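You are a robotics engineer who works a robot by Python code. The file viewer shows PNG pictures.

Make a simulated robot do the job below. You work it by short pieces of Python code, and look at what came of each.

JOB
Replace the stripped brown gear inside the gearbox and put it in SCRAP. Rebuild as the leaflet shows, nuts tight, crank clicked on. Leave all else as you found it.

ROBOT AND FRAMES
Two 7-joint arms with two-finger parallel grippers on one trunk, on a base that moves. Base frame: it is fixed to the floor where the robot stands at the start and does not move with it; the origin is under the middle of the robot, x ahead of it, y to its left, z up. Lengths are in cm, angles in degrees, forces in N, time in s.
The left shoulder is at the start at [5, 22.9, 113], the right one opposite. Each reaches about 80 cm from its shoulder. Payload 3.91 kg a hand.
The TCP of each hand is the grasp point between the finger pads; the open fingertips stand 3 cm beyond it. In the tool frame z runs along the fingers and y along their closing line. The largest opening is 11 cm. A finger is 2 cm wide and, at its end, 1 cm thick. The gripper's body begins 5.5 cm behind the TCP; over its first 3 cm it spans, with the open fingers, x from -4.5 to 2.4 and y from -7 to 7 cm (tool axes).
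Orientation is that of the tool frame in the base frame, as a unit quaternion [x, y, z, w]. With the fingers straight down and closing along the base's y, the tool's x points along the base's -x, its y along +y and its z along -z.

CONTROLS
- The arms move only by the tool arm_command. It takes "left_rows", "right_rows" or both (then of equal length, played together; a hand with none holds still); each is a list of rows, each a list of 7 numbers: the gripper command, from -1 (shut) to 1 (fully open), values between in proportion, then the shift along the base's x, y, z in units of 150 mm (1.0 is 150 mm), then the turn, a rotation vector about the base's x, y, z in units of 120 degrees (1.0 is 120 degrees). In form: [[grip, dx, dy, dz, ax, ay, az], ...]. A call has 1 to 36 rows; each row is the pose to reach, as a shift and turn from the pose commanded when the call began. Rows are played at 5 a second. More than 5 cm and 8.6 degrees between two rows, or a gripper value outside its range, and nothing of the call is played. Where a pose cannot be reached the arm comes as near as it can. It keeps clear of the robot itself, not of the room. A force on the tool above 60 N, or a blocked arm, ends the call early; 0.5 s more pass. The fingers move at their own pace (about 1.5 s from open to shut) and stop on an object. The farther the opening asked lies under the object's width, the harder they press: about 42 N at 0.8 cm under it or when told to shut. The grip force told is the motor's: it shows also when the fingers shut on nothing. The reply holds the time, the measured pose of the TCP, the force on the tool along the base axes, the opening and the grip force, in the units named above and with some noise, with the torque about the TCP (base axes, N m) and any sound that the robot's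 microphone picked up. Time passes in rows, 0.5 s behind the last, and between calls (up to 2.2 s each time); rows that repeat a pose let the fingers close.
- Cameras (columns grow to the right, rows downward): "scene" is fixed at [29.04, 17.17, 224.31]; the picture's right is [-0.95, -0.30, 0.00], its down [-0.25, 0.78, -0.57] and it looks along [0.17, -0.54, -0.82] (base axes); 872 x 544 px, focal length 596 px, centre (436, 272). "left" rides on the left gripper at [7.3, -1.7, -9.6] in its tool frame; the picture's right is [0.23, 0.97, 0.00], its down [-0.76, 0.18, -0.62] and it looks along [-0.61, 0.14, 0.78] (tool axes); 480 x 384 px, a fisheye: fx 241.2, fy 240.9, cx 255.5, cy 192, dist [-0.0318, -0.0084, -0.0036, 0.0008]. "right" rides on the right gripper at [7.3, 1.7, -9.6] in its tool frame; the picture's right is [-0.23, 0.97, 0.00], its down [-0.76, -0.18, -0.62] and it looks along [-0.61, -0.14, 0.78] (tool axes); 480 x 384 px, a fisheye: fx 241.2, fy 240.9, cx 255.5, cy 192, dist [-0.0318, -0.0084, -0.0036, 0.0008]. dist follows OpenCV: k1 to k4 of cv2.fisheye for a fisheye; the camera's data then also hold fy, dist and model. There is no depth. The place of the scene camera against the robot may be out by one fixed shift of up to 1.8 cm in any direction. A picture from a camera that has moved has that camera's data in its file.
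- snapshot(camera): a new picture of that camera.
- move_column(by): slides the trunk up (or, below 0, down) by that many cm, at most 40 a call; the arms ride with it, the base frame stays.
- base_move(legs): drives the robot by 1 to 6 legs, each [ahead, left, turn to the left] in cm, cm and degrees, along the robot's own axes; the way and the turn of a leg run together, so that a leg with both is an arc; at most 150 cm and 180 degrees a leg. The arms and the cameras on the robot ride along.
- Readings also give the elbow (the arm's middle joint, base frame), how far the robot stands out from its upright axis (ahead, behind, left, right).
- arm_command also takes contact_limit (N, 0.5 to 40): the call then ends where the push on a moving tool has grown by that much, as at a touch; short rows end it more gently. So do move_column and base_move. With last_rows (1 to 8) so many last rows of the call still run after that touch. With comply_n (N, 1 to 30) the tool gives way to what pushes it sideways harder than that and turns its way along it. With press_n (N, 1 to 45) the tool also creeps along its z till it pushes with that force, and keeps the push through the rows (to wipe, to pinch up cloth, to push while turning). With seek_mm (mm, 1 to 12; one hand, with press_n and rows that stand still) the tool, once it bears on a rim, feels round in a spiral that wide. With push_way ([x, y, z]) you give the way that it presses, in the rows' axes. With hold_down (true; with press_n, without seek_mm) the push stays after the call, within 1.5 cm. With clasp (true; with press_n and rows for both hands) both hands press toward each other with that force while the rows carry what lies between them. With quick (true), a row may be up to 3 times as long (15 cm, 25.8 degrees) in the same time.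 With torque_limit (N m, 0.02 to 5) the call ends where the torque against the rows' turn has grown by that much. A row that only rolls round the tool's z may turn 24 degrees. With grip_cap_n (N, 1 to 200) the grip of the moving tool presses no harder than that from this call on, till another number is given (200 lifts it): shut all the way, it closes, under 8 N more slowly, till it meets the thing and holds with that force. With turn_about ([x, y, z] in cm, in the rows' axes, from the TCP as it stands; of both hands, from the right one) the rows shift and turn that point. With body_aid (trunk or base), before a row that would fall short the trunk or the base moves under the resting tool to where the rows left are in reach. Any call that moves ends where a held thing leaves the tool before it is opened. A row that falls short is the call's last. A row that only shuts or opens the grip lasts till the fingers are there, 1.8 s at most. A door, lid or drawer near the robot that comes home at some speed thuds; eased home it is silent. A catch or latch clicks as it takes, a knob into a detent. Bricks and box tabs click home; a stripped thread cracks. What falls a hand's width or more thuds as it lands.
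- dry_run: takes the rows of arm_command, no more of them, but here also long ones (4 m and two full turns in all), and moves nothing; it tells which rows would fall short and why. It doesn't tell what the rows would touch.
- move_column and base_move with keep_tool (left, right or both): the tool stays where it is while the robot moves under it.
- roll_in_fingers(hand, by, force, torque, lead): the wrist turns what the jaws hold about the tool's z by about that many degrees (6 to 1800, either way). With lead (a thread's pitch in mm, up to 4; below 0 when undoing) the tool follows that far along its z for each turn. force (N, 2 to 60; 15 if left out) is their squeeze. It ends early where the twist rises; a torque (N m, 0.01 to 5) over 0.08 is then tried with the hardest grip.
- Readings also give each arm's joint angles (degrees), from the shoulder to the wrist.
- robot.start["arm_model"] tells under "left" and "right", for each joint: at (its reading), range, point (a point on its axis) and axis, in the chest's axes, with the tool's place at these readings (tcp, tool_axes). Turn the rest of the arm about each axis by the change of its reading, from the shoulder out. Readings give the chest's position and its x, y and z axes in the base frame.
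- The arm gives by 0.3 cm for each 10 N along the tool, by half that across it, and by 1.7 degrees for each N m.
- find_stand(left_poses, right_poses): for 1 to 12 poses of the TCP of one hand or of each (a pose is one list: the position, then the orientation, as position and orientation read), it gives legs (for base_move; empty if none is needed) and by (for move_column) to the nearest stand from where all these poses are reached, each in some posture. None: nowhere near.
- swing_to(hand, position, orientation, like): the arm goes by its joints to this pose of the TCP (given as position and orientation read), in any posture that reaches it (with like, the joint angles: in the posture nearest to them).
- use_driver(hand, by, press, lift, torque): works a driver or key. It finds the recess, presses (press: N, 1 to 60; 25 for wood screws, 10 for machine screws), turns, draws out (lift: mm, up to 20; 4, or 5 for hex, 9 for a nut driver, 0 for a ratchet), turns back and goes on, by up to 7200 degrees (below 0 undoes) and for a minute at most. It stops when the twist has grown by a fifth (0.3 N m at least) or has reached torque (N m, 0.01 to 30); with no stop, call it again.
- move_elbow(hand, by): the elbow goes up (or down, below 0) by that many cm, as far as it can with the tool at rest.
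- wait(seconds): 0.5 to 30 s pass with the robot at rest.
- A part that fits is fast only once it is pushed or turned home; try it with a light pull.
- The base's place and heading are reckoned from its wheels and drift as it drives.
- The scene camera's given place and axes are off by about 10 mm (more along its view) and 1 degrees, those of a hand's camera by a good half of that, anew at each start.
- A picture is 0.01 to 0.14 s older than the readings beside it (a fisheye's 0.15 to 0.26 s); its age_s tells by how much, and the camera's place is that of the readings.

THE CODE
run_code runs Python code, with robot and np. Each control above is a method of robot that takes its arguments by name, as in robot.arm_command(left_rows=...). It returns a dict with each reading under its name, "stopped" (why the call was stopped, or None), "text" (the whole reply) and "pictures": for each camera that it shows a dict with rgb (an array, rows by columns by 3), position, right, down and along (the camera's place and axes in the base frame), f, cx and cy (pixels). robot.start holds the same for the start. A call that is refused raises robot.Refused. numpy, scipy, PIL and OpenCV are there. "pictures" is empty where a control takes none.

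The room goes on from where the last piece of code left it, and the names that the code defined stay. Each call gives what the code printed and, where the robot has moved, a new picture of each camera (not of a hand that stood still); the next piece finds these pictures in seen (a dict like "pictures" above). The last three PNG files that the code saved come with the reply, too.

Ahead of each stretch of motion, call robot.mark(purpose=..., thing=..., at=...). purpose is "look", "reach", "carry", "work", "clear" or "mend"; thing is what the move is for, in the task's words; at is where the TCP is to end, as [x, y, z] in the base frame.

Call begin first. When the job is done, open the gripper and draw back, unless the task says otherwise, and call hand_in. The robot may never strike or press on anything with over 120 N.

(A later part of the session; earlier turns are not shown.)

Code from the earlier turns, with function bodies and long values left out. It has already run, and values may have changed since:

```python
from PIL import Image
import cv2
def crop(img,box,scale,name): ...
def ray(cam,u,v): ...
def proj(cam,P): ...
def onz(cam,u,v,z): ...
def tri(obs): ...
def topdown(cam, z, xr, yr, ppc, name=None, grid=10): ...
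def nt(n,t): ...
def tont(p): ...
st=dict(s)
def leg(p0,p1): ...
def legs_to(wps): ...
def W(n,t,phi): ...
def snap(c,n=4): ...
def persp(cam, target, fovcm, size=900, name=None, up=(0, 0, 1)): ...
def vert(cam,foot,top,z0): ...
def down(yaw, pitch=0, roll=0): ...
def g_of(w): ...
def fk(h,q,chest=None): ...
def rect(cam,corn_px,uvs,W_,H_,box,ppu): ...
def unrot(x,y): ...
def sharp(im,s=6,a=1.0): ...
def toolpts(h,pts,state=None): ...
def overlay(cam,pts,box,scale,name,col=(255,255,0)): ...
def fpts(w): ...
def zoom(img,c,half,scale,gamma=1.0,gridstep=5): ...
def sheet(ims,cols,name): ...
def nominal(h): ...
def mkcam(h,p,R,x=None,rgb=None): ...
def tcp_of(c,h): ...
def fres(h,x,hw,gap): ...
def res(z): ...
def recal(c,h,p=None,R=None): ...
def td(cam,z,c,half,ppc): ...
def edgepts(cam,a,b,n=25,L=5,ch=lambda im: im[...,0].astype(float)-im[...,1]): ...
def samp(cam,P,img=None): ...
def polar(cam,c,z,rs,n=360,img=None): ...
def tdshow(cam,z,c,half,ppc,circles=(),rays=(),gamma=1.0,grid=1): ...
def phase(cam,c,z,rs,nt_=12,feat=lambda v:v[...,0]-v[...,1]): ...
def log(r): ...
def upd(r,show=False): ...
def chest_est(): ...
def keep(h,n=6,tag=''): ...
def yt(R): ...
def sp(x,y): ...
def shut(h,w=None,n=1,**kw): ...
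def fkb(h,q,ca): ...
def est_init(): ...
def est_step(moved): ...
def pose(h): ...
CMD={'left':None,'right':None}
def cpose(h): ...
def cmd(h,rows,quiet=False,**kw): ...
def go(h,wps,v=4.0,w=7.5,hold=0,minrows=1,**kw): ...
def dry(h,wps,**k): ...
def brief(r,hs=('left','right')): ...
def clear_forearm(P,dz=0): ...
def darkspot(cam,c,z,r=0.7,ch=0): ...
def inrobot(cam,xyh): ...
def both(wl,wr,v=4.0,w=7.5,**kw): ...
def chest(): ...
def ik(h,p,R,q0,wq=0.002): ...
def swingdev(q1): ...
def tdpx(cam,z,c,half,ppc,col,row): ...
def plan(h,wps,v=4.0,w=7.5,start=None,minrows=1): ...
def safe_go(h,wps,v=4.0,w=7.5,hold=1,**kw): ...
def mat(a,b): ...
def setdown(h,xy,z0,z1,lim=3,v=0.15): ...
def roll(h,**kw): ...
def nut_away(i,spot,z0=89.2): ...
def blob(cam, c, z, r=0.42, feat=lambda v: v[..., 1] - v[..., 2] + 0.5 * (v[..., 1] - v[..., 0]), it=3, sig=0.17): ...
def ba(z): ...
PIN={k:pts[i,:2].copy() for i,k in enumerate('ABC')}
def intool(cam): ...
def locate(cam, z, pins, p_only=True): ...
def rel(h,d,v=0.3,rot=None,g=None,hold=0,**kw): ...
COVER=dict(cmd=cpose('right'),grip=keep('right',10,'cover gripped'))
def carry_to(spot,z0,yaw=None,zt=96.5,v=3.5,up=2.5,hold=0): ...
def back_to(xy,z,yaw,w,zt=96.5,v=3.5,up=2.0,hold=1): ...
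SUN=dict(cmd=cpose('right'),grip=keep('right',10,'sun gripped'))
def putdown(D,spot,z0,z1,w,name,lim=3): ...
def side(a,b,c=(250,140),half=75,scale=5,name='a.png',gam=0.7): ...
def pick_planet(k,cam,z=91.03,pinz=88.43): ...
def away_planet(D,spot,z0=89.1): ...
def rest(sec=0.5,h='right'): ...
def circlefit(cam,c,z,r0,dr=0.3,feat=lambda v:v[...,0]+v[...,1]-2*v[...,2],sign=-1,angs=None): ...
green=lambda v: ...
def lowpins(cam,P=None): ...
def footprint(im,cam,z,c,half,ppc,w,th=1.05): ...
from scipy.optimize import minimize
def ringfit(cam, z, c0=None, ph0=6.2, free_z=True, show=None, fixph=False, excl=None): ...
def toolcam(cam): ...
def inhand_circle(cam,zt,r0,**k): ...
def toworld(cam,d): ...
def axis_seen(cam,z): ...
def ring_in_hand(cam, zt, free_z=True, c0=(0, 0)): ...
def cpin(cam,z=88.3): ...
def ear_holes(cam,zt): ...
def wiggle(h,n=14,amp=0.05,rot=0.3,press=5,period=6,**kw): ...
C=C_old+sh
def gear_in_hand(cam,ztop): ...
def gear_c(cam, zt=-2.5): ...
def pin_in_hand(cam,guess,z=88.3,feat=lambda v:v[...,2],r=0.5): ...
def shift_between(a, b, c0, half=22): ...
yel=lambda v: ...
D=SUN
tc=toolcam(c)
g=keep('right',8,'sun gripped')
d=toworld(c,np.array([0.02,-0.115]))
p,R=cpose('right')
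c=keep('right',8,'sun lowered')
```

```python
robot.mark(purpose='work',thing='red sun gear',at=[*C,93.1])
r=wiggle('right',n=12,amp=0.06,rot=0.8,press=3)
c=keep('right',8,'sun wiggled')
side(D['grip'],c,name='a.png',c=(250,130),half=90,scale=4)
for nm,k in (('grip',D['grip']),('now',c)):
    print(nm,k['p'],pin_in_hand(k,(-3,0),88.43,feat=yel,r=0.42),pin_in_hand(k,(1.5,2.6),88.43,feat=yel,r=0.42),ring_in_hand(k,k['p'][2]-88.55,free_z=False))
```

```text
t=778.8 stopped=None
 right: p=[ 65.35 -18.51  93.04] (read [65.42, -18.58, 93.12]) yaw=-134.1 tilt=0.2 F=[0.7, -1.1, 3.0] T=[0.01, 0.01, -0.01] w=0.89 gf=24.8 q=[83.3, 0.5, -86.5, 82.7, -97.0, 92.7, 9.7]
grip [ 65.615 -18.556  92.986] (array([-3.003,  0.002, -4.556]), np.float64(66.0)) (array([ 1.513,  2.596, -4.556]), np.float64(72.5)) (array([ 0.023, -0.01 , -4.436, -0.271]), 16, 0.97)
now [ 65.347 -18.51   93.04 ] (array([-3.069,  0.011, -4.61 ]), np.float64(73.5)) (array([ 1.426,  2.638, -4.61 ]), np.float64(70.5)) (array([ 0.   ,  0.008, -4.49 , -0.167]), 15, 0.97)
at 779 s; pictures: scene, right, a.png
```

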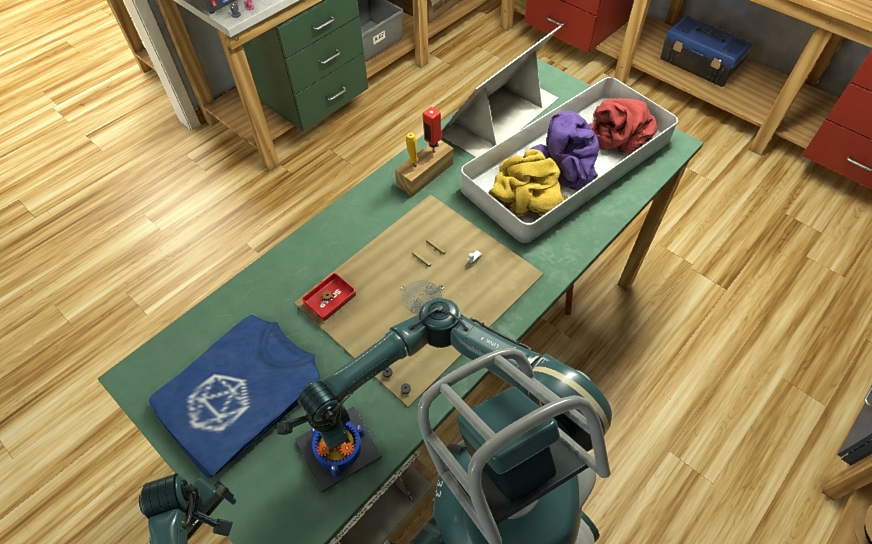

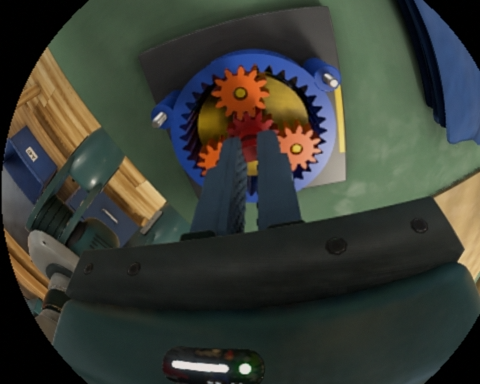

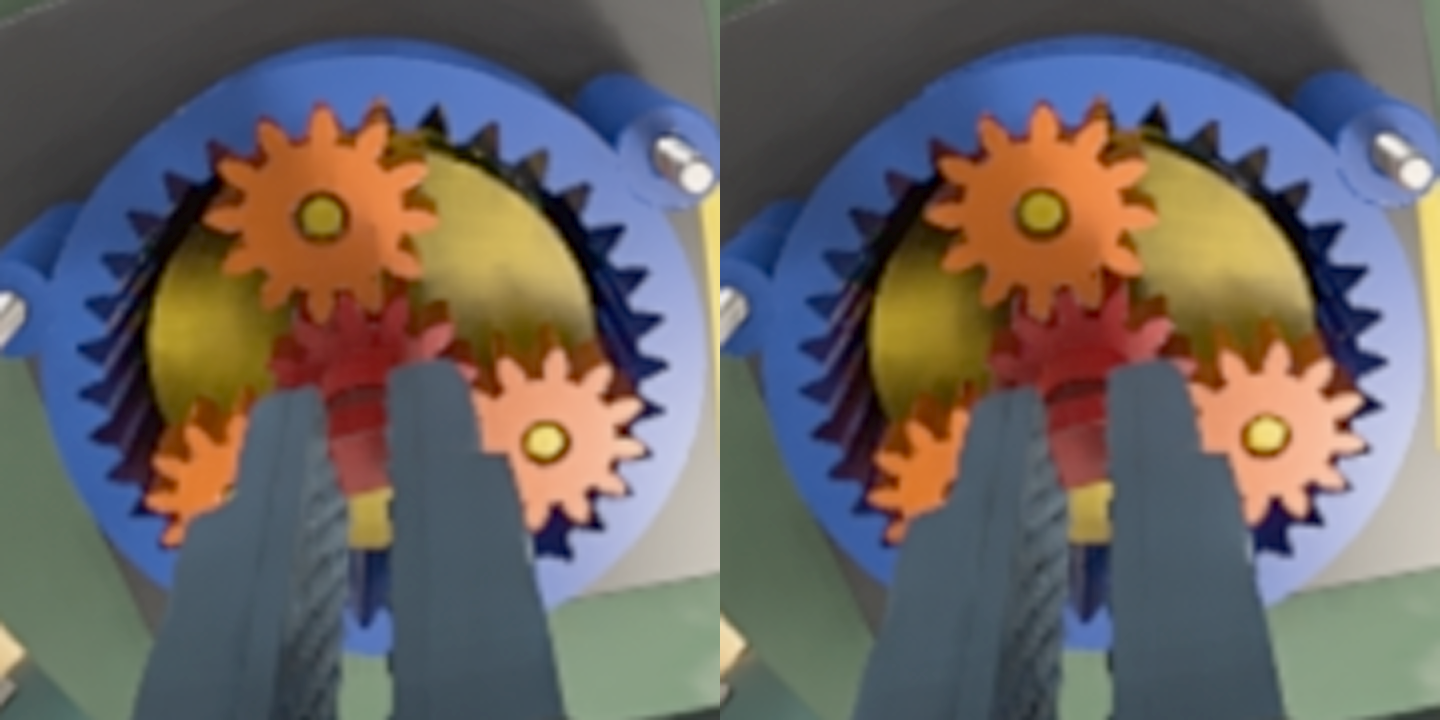

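```python
p,R=pose('right')
robot.mark(purpose='clear',thing='red sun gear',at=[*p[:2],p[2]+2])
r=go('right',[(p+[0,0,0.12],None,g_of(2.6))],v=0.15,hold=2)
c=keep('right',8,'sun released'); D['seated']=c
Image.fromarray(tdshow(c,88.43,C,7.5,60,circles=[(p,0.3) for p in PIN.values()]+[(C,0.3)],gamma=0.7)).save('a.png')
print({k:(type(v).__name__ if isinstance(v,dict) else v) for k,v in COVER.items()})
ks=[t for t in COVER if isinstance(COVER[t],dict)]
for t in ks: print(t,COVER[t]['p'],np.round(yt(COVER[t]['R']),2),COVER[t]['raw']['w'])
ims=[zoom(COVER[t]['rgb'],(250,140),130,3,0.8,0) for t in ks]
Image.fromarray(np.hstack(ims[:2])).save('b.png')
if len(ims)>2: Image.fromarray(np.hstack(ims[2:])).save('c.png')
```

```text
t=779.5 stopped=None
 right: p=[ 65.35 -18.51  92.99] (read [65.42, -18.57, 93.08]) yaw=-134.2 tilt=0.2 F=[0.1, -0.1, -0.7] T=[-0.03, 0.02, -0.02] w=2.6 gf=0.1 q=[83.3, 0.5, -86.6, 82.7, -97.0, 92.6, 9.8]
  * right_mean force: [0.02, 0.23, -0.04]
  est-cmd [-0.    0.   -0.17]
{'cmd': (array([ 65.68, -18.52,  91.69]), Rotation.from_matrix(array([[ 0.695,  0.719,  0.   ],
                            [ 0.719, -0.695,  0.   ],
                            [ 0.   ,  0.   , -1.   ]]))), 'grip': 'dict', 'up': 'dict', 'upcmd': (array([ 65.68, -18.52,  93.29]), Rotation.from_matrix(array([[ 0.695,  0.719,  0.   ],
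                            [ 0.719, -0.695,  0.   ],
                            [ 0.   ,  0.   , -1.   ]]))), 'down': 'dict', 'rest': (array([ 57.742, -63.452,  87.609]), Rotation.from_matrix(array([[ 0.699,  0.715,  0.   ],
                            [ 0.715, -0.699, -0.005],
                            [-0.003,  0.003, -1.   ]]))), 'spot': array([ 57.714, -63.412]), 'rel': 'dict'}
grip [ 65.647 -18.548  91.699] [-134.36    0.11] 10.72
up [ 65.648 -18.594  93.158] [-134.46    0.15] 10.69
down [ 57.742 -63.452  87.609] [-134.34    0.26] 10.69
rel [ 57.712 -63.417  87.609] [-134.35    0.18] 10.99
at 780 s; pictures: scene, right, a.png, b.png, c.png
```

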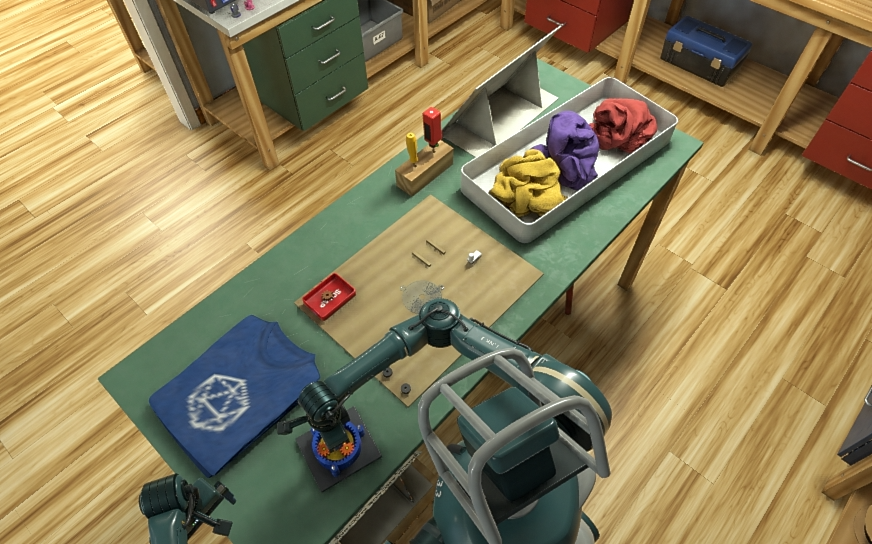

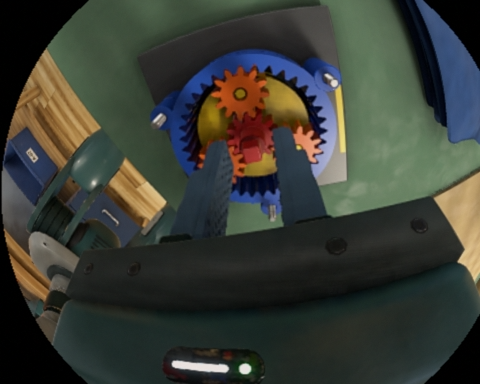

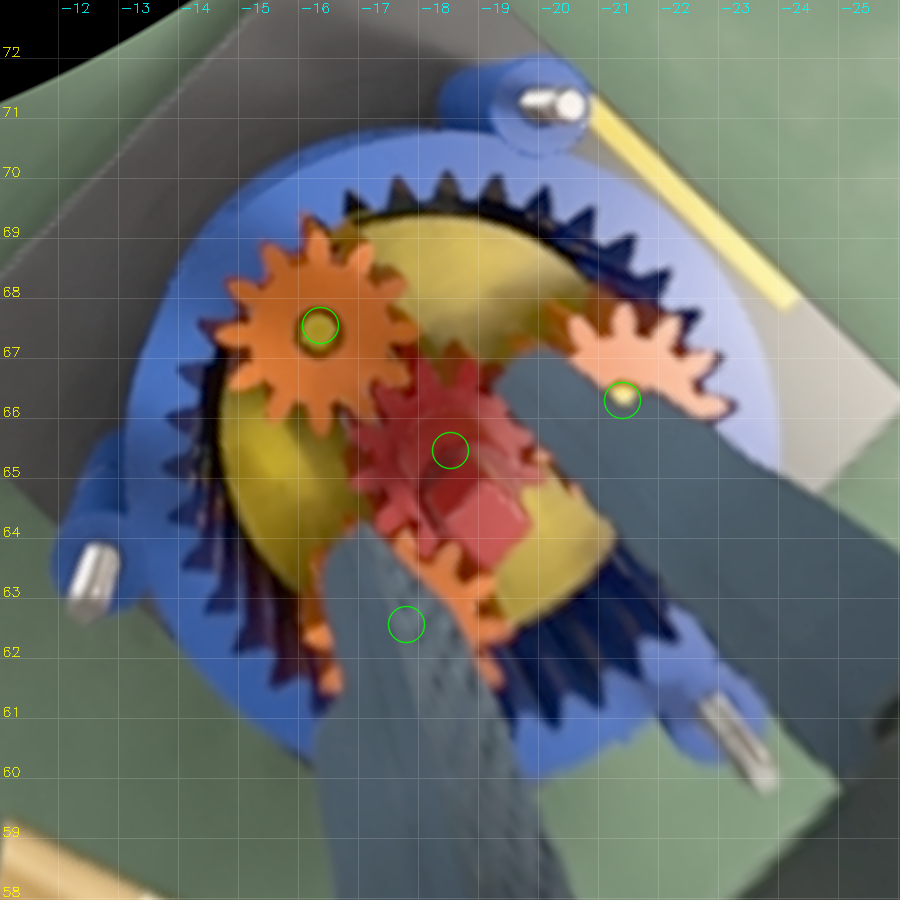

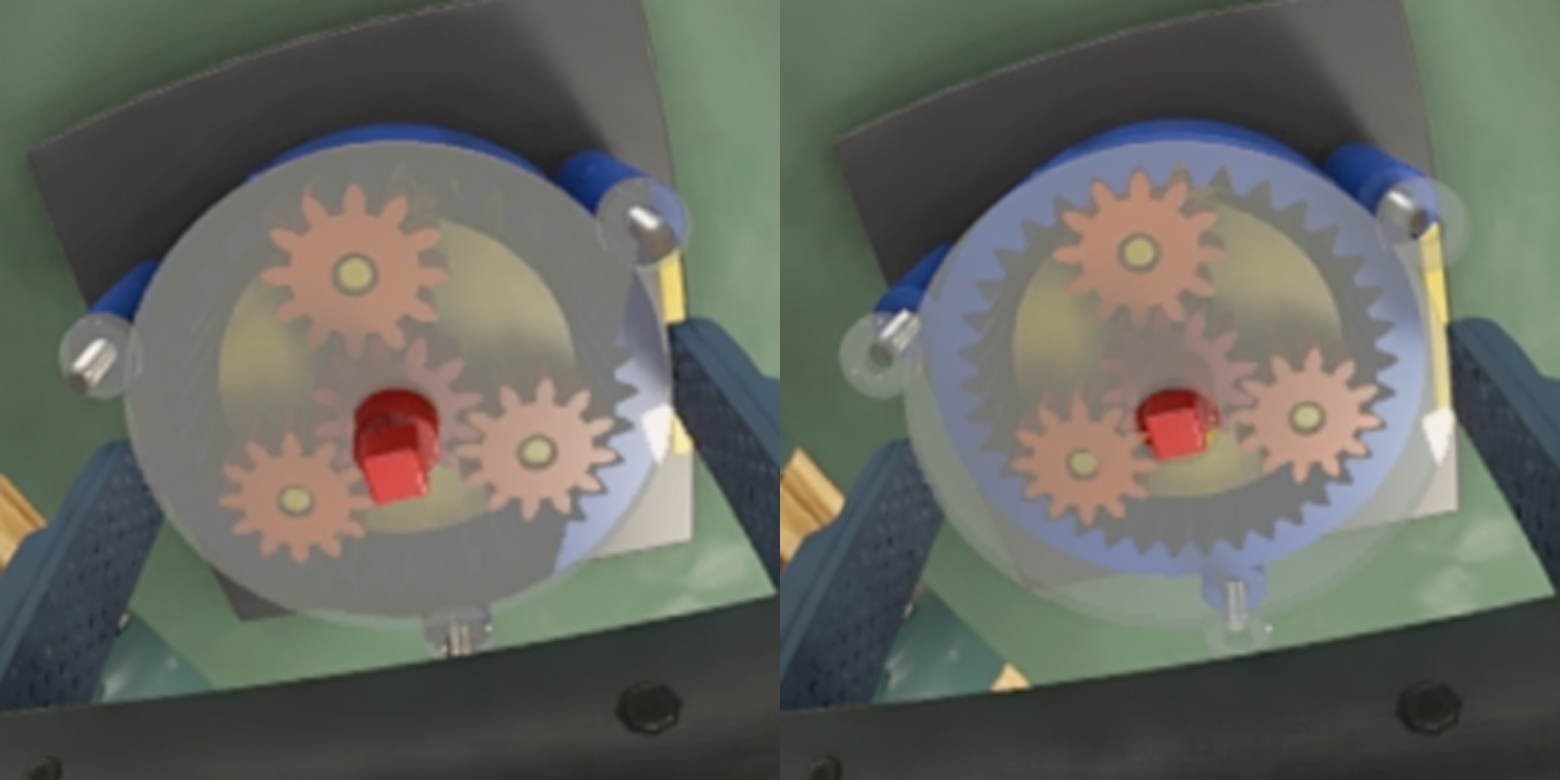

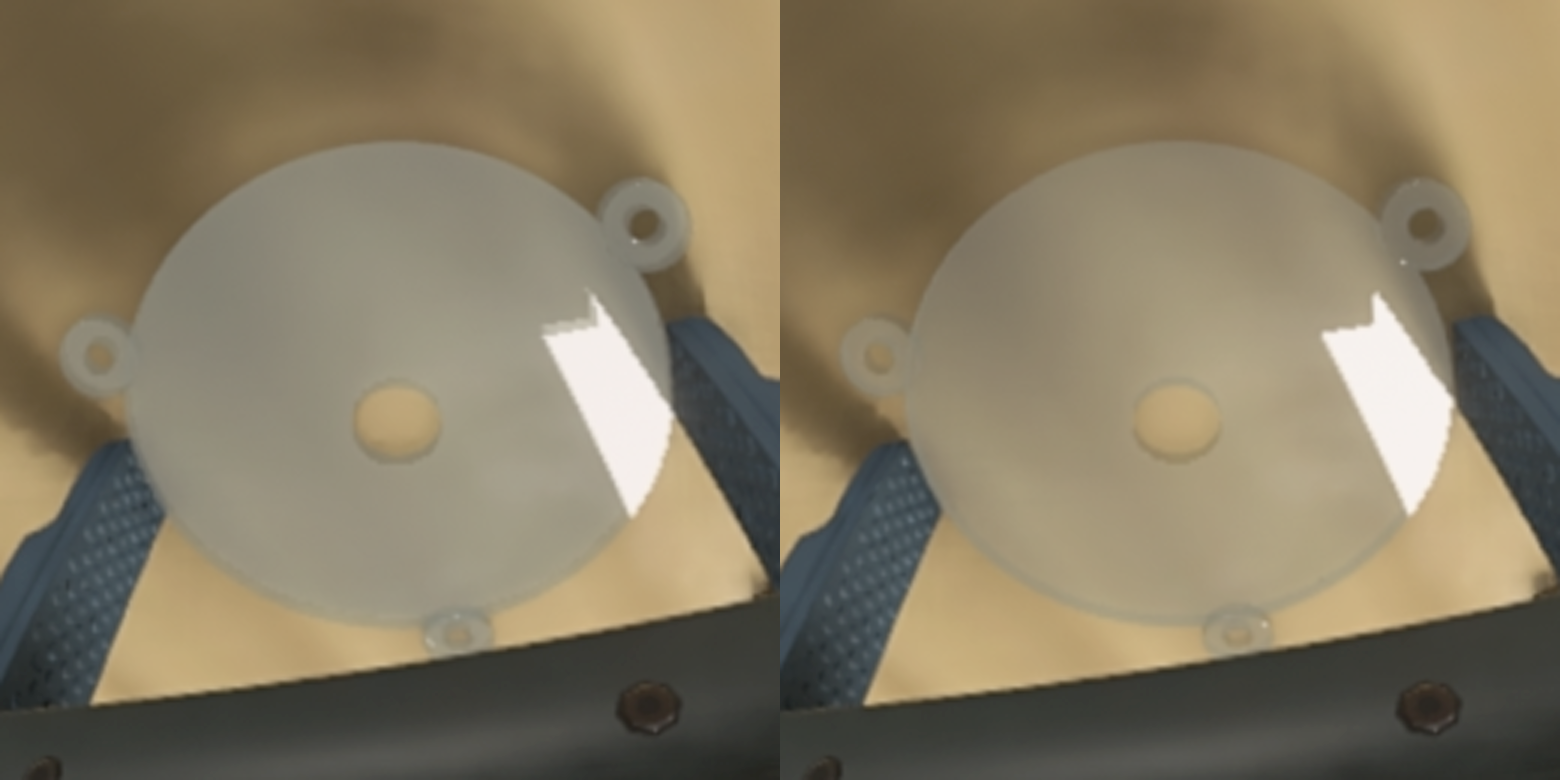

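```python
p,R=CMD['right']; CMD['right']=(p+[0,0,-0.13],R)
D=COVER
robot.mark(purpose='reach',thing='clear cover',at=[*D['rest'][0]])
r=back_to(np.array([57.73,-63.43]),88.45,-134.35,11,up=2.0,hold=3)
c=keep('right',8,'cover before grip')
def tdtool(cam,z,half=7.2,ppc=55,c0=(0,0),**k):
    return tdshow(toolcam(cam),-(cam['p'][2]-z),c0,half,ppc,**k)
ears=[6.0*np.array([np.cos(np.radians(a)),np.sin(np.radians(a))]) for a in (0,120,240)]
circ=[((0,0),5.4),((0,0),0.9)]+[(e,0.34) for e in ears]
Image.fromarray(np.hstack([tdtool(D['rel'],85.05,circles=circ,gamma=0.8,grid=0),tdtool(c,85.05,circles=circ,gamma=0.8,grid=0)])).save('a.png')
def tdshift(a,za,b,zb,c0,half,ppc=40):
    # shift (ahead,left) of a patch in the hand's frame, from picture a to b
    ta,tb=toolcam(a),toolcam(b)
    A_=td(ta,-(a['p'][2]-za),c0,half,ppc).astype(np.float32); A_=cv2.GaussianBlur(A_,(0,0),1)-cv2.GaussianBlur(A_,(0,0),10)
    def cost(s):
        B_=td(tb,-(b['p'][2]-zb),np.array(c0)+s,half,ppc).astype(np.float32); B_=cv2.GaussianBlur(B_,(0,0),1)-cv2.GaussianBlur(B_,(0,0),10)
        return -(A_*B_).sum()/np.sqrt((A_**2).sum()*(B_**2).sum())
    best=min(((cost(np.array([x,y])),x,y) for x in np.arange(-0.3,0.31,0.1) for y in np.arange(-0.3,0.31,0.1)))
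    s0=np.array(best[1:]); o=minimize(cost,s0,method='Nelder-Mead',options=dict(initial_simplex=[s0,s0+[0.05,0],s0+[0,0.05]],xatol=0.003)); return np.round(o.x,3),round(-o.fun,2)
for c0,h_ in (((0,0),1.3),(ears[1],1.0),(ears[2],1.0),(ears[0],0.9),((-5.3,0),1.0)):
    print(np.round(c0,1),tdshift(D['rel'],85.05,c,85.05,c0,h_))
```

```text
t=783.6 stopped=None
 right: p=[ 57.72 -63.46  88.41] (read [57.83, -63.49, 88.49]) yaw=-134.2 tilt=0.1 F=[0.3, -0.3, -0.4] T=[-0.03, 0.02, -0.02] w=10.99 gf=0.0 q=[77.6, 48.6, -82.5, 70.8, -97.2, 85.5, -50.1]
  * right_mean force: [-0.26, -0.23, -0.45]
  est-cmd [-0.01 -0.03 -0.04]
[0 0] (array([ 0.004, -0.013]), np.float64(0.92))
[-3.   5.2] (array([ 0.033, -0.04 ]), np.float64(0.96))
[-3.  -5.2] (array([0.003, 0.035]), np.float64(0.96))
[6. 0.] (array([-0.016, -0.042]), np.float64(0.2))
[-5.3  0. ] (array([ 0.038, -0.019]), np.float64(0.95))
at 784 s; pictures: scene, right, a.png
```

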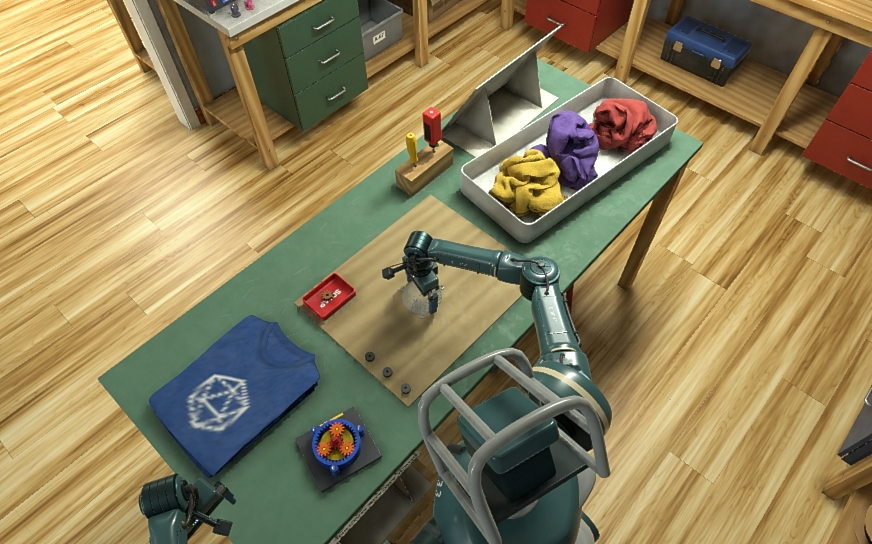

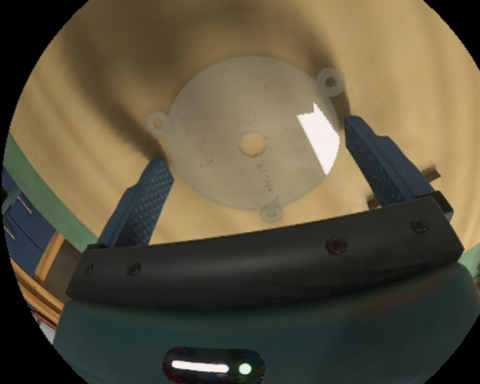

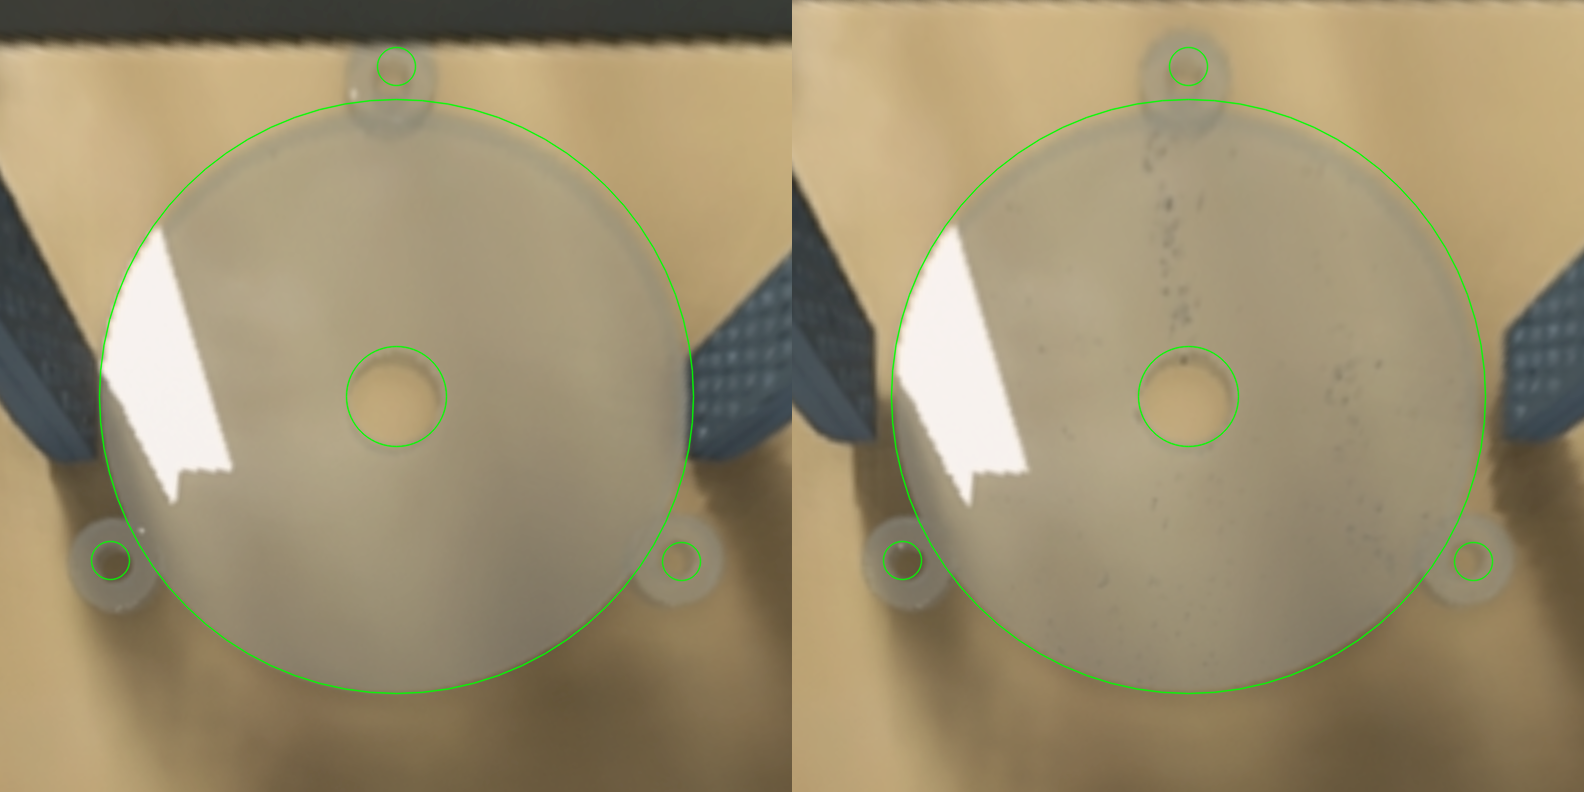

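```python
p,R=cpose('right')
r=go('right',[([p[0],p[1],87.62],down(-134.45),None)],v=0.2,contact_limit=3)
print(pose('right')[0])
assert pose('right')[0][2]<87.78
r=shut('right',None,3,grip_cap_n=20)
g=keep('right',8,'cover gripped'); D['g2']=g
Image.fromarray(np.hstack([tdtool(D['down'],85.05,circles=circ,gamma=0.8,grid=0),tdtool(g,85.05,circles=circ,gamma=0.8,grid=0)])).save('a.png')
for c0,h_ in (((0,0),1.3),(ears[1],1.0),(ears[2],1.0),((-5.3,0),1.0)):
    print(np.round(c0,1),tdshift(D['down'],85.05,g,85.05,c0,h_))
```

```text
t=785.1 stopped=None
 right: p=[ 57.78 -63.41  87.56] (read [57.83, -63.59, 87.6]) yaw=-134.1 tilt=0.0 F=[-0.3, 0.4, 0.3] T=[-0.05, 0.01, 0.0] w=10.99 gf=0.1 q=[76.8, 48.2, -82.7, 70.2, -97.4, 84.6, -50.3]
  est-cmd [ 0.05  0.02 -0.06]
[ 57.779 -63.411  87.556]
t=786.1 stopped=None
 right: p=[ 57.78 -63.41  87.56] (read [57.81, -63.59, 87.6]) yaw=-134.1 tilt=0.0 F=[-0.5, 0.2, -0.9] T=[0.04, 0.03, -0.01] w=10.67 gf=19.9 q=[76.8, 48.2, -82.7, 70.2, -97.4, 84.6, -50.3]
  * right_mean force: [0.29, 0.33, 0.15]
  est-cmd [ 0.05  0.02 -0.06]
[0 0] (array([-0.009, -0.02 ]), np.float64(0.47))
[-3.   5.2] (array([ 0.064, -0.041]), np.float64(0.88))
[-3.  -5.2] (array([0.049, 0.024]), np.float64(0.49))
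[-5.3  0. ] (array([0.07 , 0.042]), np.float64(0.69))
at 786 s; pictures: scene, right, a.png
```

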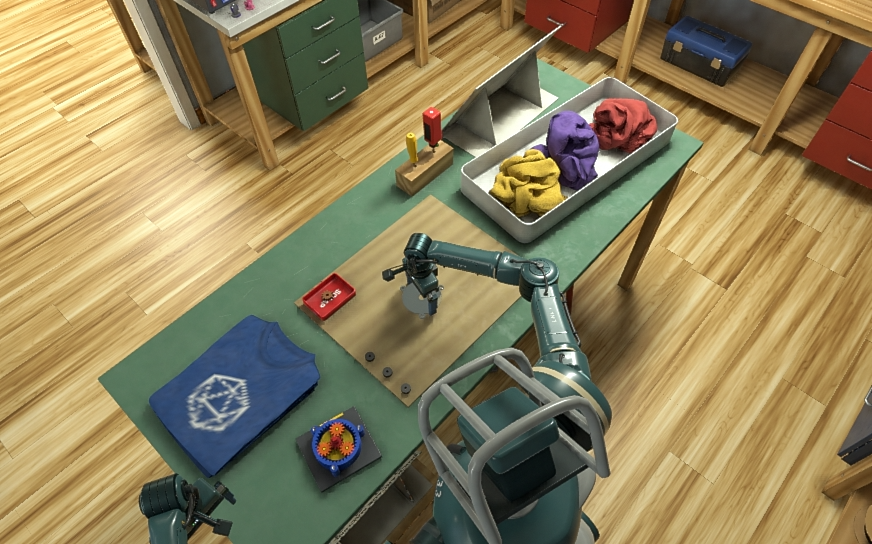

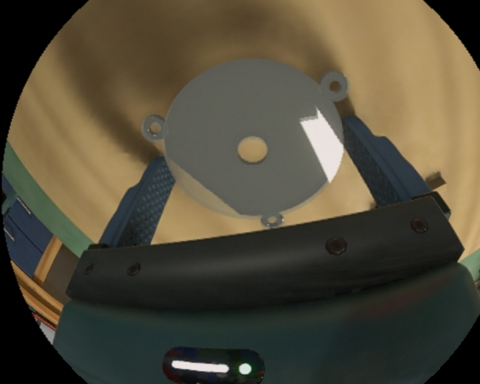

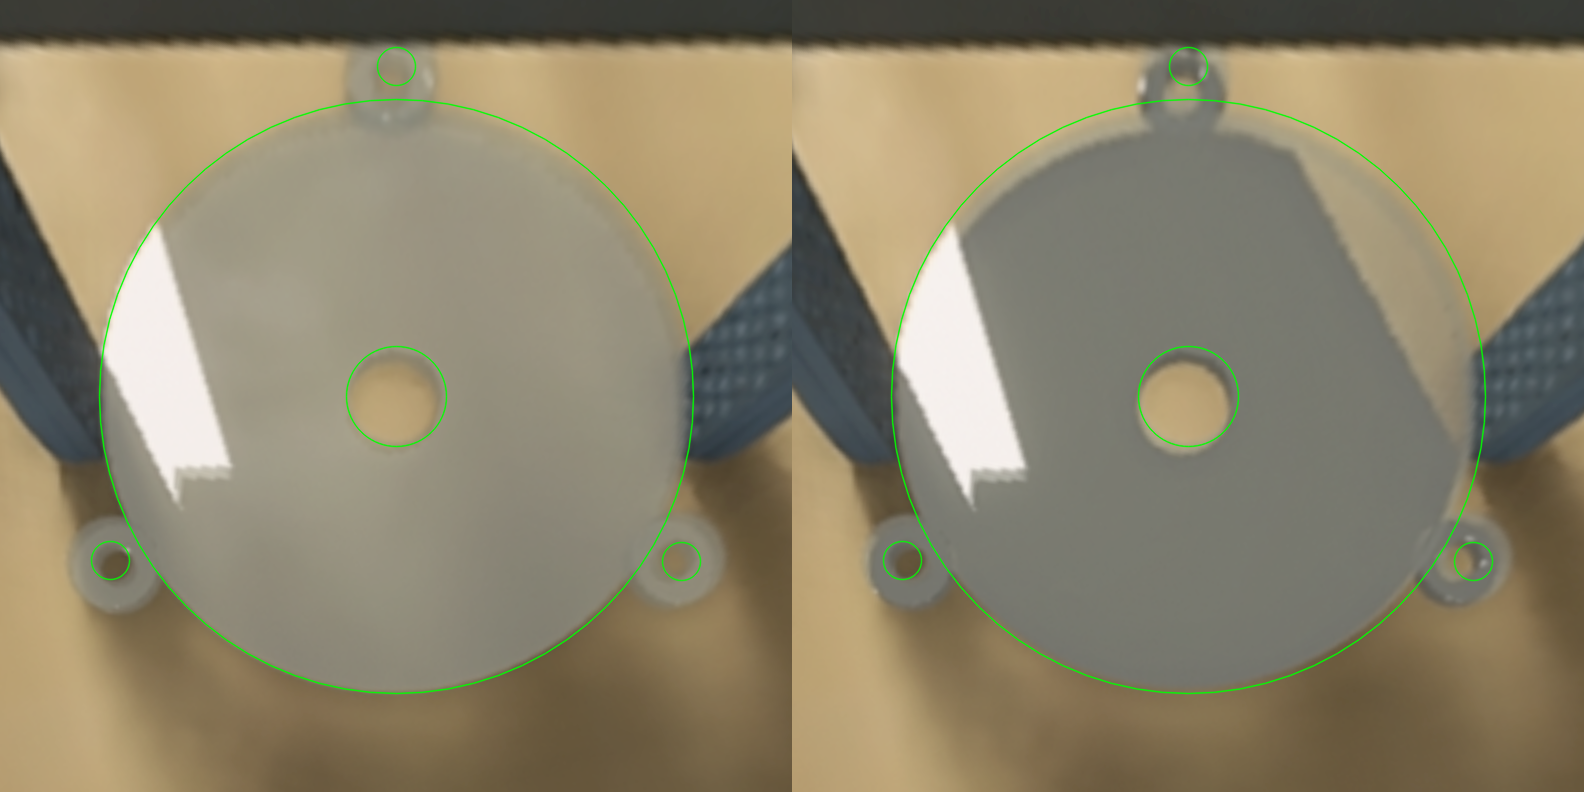

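```python
robot.mark(purpose='carry',thing='clear cover',at=[*C,91.65])
r=carry_to(C+[0.0,0.08],94.1,yaw=-134.4,zt=97.5,v=3.0,hold=3)
c=keep('right',8,'cover over gearbox')
side(D['up'],c,name='a.png',c=(250,140),half=130,scale=3,gam=0.8)
def studs_in_hand(k):
    return [pin_in_hand(k,e,90.0,feat=lambda v:v.min(-1),r=0.4) for e in ears]
for nm,k in (('up',D['up']),('grip',D['grip']),('now',c)):
    print(nm,k['p'],[np.round(pin_in_hand(k,q,88.43,feat=yel,r=0.42)[0],3) for q in ((-3,0),(1.5,2.6),(1.5,-2.6))])
for c0,h_ in (((0,0),1.3),(ears[1],1.0),(ears[2],1.0),((-5.3,0),1.0)):
    print(np.round(c0,1),tdshift(g,85.05,c,c['p'][2]-(g['p'][2]-85.05),c0,h_))
Image.fromarray(np.hstack([tdtool(D['up'],88.55,circles=circ,gamma=0.8,grid=0),tdtool(c,88.55,circles=circ,gamma=0.8,grid=0)])).save('b.png')
```

```text
t=790.8 stopped=None
 right: p=[ 65.5  -18.47  94.05] (read [65.5, -18.5, 94.11]) yaw=-134.2 tilt=0.1 F=[0.2, 0.4, -0.7] T=[-0.02, 0.01, 0.0] w=10.67 gf=20.7 q=[84.5, 0.4, -85.7, 82.6, -96.0, 93.4, 9.8]
  * right_mean force: [0.09, -0.18, -0.54]
  est-cmd [ 0.03 -0.02 -0.05]
up [ 65.648 -18.594  93.158] [array([-2.982, -0.062, -4.728]), array([ 1.5  ,  2.582, -4.728]), array([ 1.528, -2.615, -4.728])]
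grip [ 65.647 -18.548  91.699] [array([-2.946, -0.051, -3.269]), array([ 1.521,  2.594, -3.269]), array([ 1.562, -2.609, -3.269])]
now [ 65.499 -18.468  94.049] [array([-2.91 , -0.081, -5.619]), array([ 1.552,  2.589, -5.619]), array([ 1.611, -2.593, -5.619])]
[0 0] (array([-0.113,  0.283]), np.float64(0.15))
[-3.   5.2] (array([-0.03 ,  0.277]), np.float64(0.18))
[-3.  -5.2] (array([-0.456, -0.131]), np.float64(0.29))
[-5.3  0. ] (array([-0.338,  0.621]), np.float64(0.56))
at 791 s; pictures: scene, right, a.png, b.png
```

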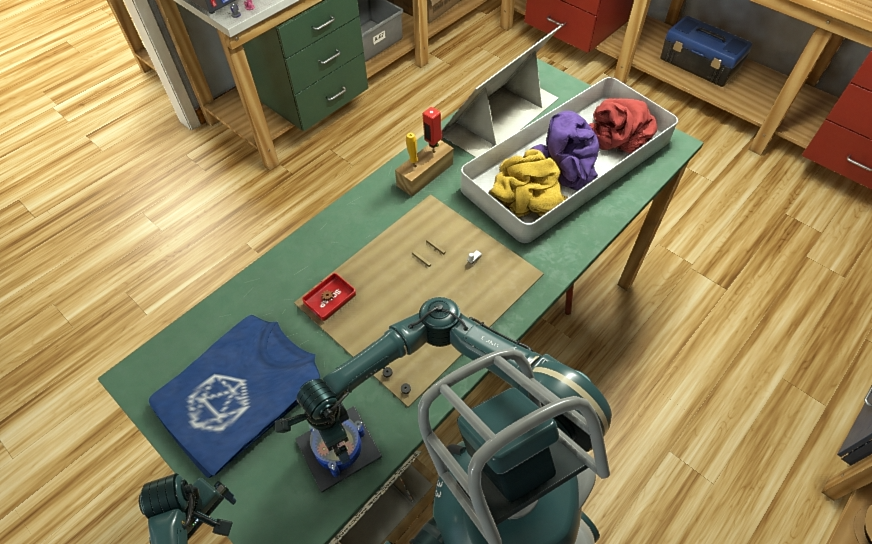

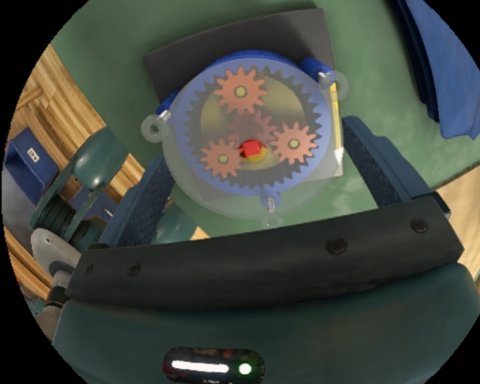

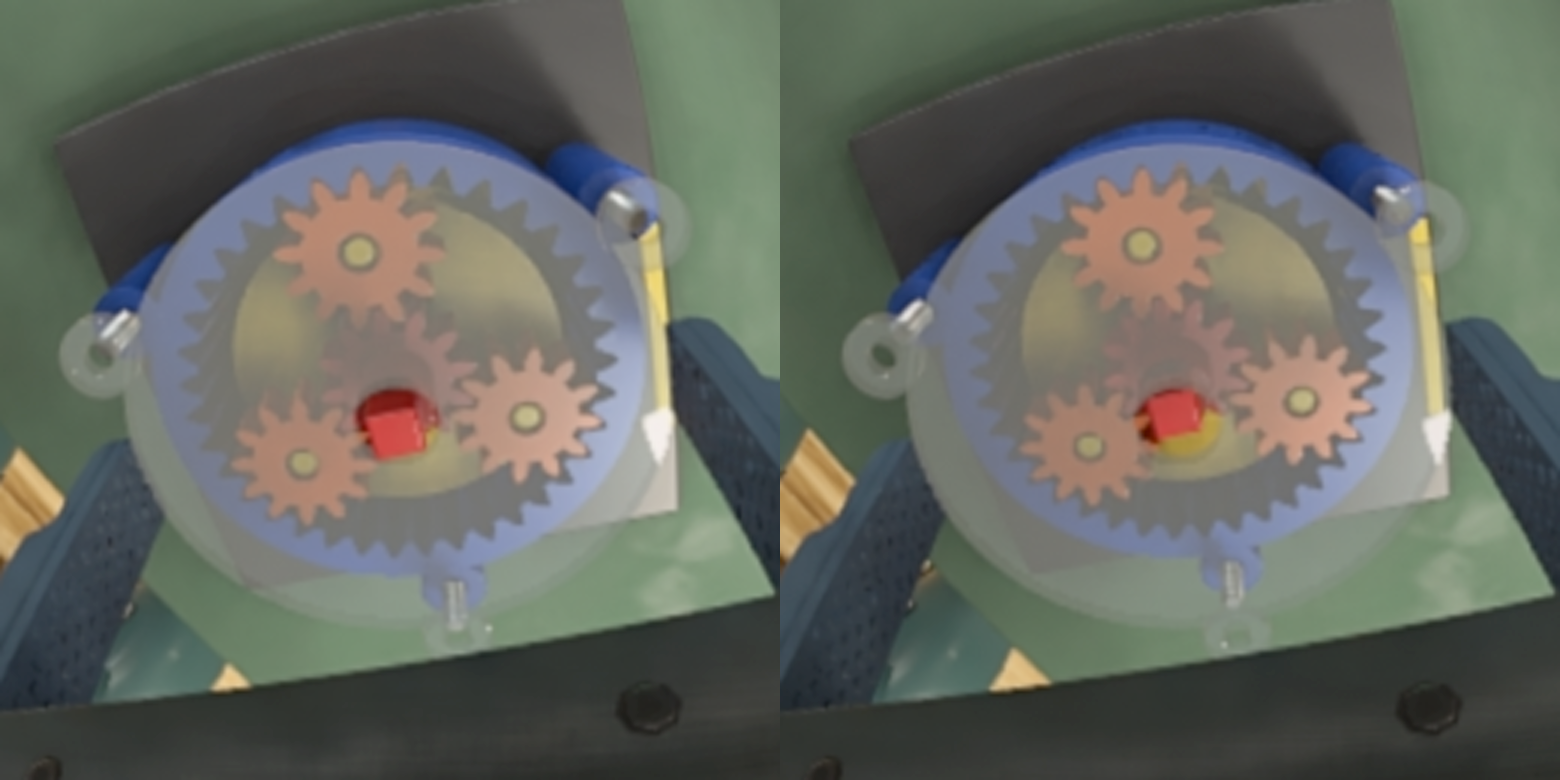

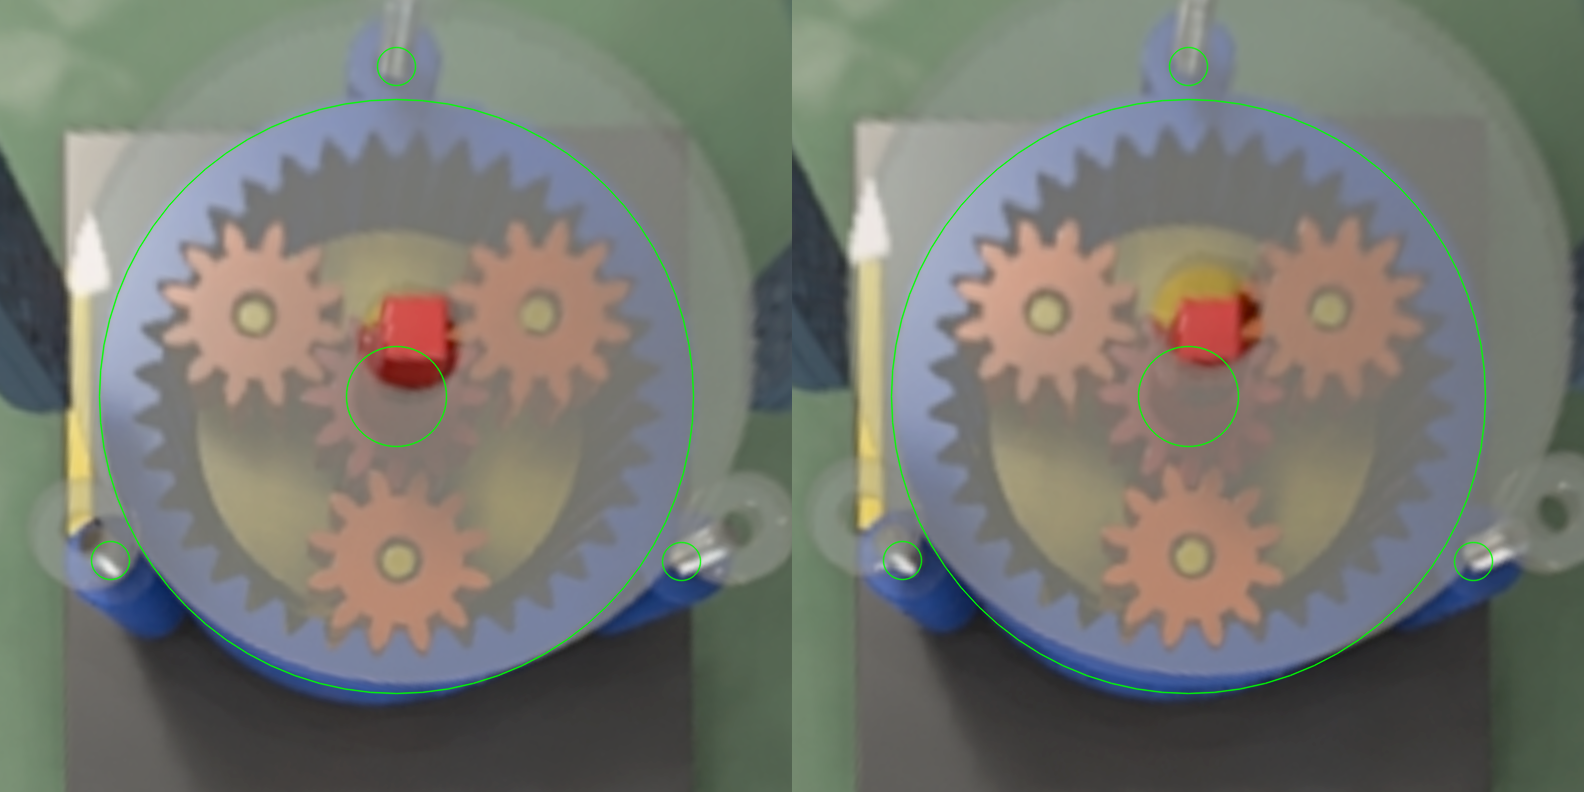

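```python
pts=[4.5*np.array([np.cos(np.radians(a)),np.sin(np.radians(a))]) for a in (0,25,-25,90,115,-90,-115,145,-145)]
def rigid(P,S):
    P=np.array(P);S=np.array(S)
    A_=np.zeros((2*len(P),4)); A_[0::2,0]=1;A_[1::2,1]=1;A_[0::2,2]=-P[:,1];A_[1::2,2]=P[:,0];A_[0::2,3]=P[:,0];A_[1::2,3]=P[:,1]
    k=np.linalg.lstsq(A_,S.ravel(),rcond=None)[0]; return np.round(k[:2],3),round(np.degrees(k[2]),2),round(k[3],4),np.round((A_@k-S.ravel()).std(),3)
o=[tdshift(D['up'],88.55,c,88.55,q,0.8) for q in pts]; print(o)
print(rigid([q for q,x in zip(pts,o) if x[1]>0.8],[x[0] for x in o if x[1]>0.8]))
# the cover's ears in the hand
def ear_view(k): 
    tc=toolcam(k); return np.hstack([tdshow(tc,-2.56,e,1.1,150,circles=[(e,0.34),(e,0.85)],gamma=0.8,grid=0) for e in ears]+[tdshow(tc,-2.56,(0,0),1.1,150,circles=[((0,0),0.9)],gamma=0.8,grid=0)])
Image.fromarray(np.vstack([ear_view(D['up']),ear_view(D['down']),ear_view(c)])).save('a.png')
```

```text
[(array([ 0.088, -0.034]), np.float64(0.97)), (array([ 0.097, -0.042]), np.float64(0.98)), (array([ 0.105, -0.035]), np.float64(0.98)), (array([ 0.096, -0.03 ]), np.float64(0.96)), (array([ 0.1 , -0.01]), np.float64(0.94)), (array([ 0.095, -0.014]), np.float64(0.98)), (array([ 0.091, -0.031]), np.float64(0.97)), (array([ 0.108, -0.027]), np.float64(0.97)), (array([ 0.08 , -0.029]), np.float64(0.98))]
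(array([ 0.096, -0.028]), np.float64(-0.08), np.float64(0.0002), np.float64(0.008))
at 791 s; pictures: a.png
```

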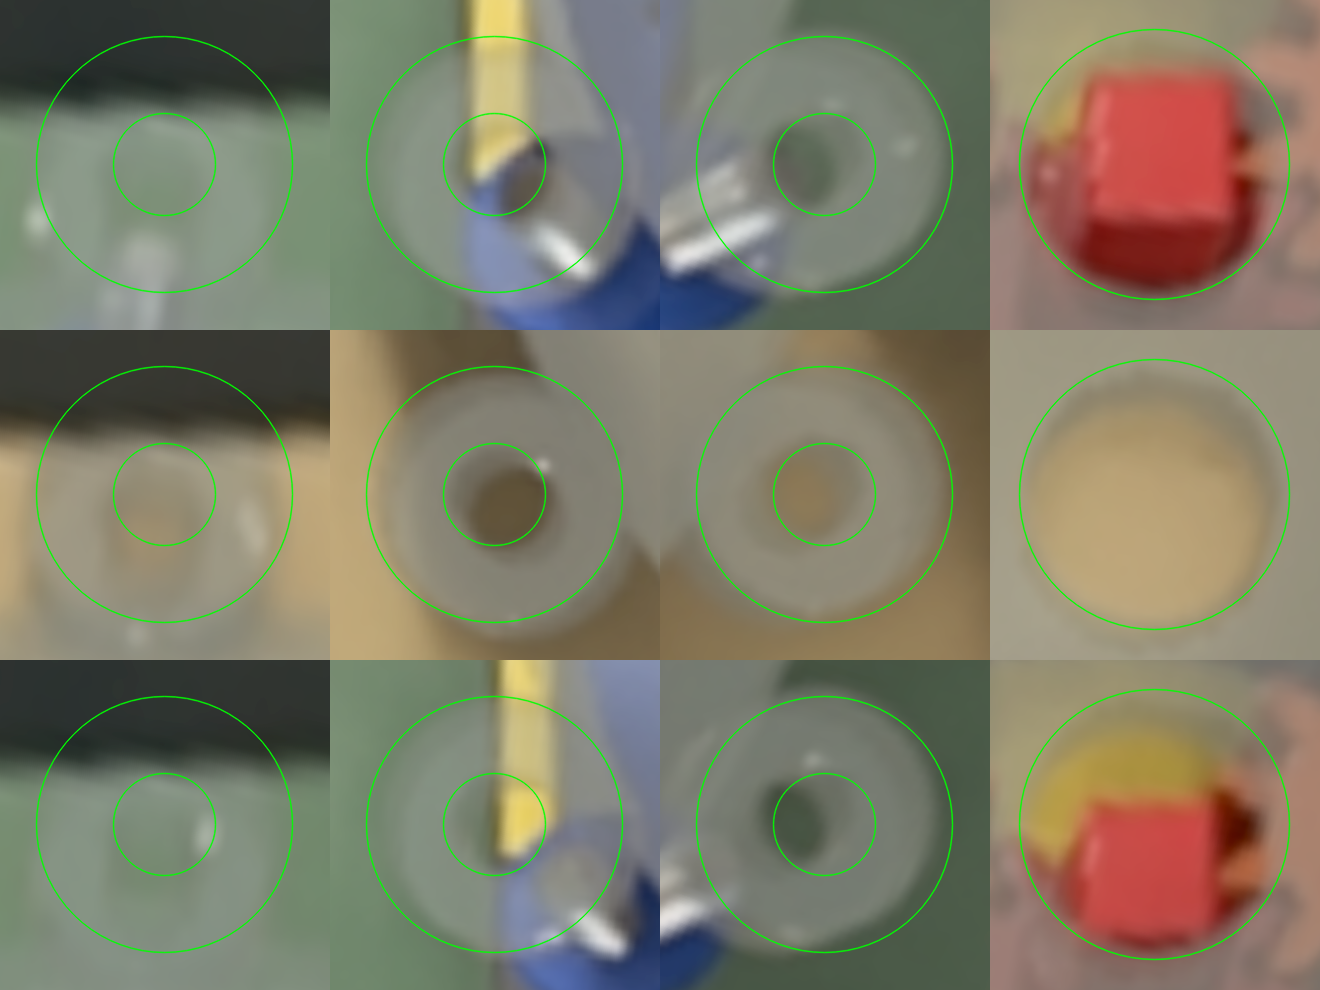

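```python
d=toworld(c,np.array([0.02,-0.02]))
p,R=cpose('right')
r=go('right',[([p[0]+d[0],p[1]+d[1],93.6],None,None),([p[0]+d[0],p[1]+d[1],91.3],None,None)],v=0.15,contact_limit=3)
c=keep('right',8,'cover lowered')
side(D['grip'] if c['p'][2]<92.4 else D['up'],c,name='a.png',c=(250,140),half=130,scale=3,gam=0.8)
o=[tdshift(D['up'],88.55,c,88.55,q,0.8) for q in pts]
print(rigid([q for q,x in zip(pts,o) if x[1]>0.7],[x[0] for x in o if x[1]>0.7]) if sum(x[1]>0.7 for x in o)>2 else o)
Image.fromarray(np.vstack([ear_view(D['up']),ear_view(D['grip']),ear_view(c)])).save('b.png')
```

```text
t=795.2 stopped=stopped in row 20 (right hand): the force on the tool changed by as much as was asked; the commanded pose now lies on the row's line, as far along as the tool got
 right: p=[ 65.48 -18.48  91.75] (read [65.55, -18.5, 91.66]) yaw=-134.2 tilt=0.1 F=[0.2, 0.4, 0.0] T=[0.02, 0.04, -0.03] w=10.67 gf=20.5 q=[82.5, 0.4, -87.5, 82.2, -97.7, 91.4, 9.5]
(array([0.133, 0.026]), np.float64(-0.09), np.float64(-0.0004), np.float64(0.018))
at 795 s; pictures: scene, right, a.png, b.png
```

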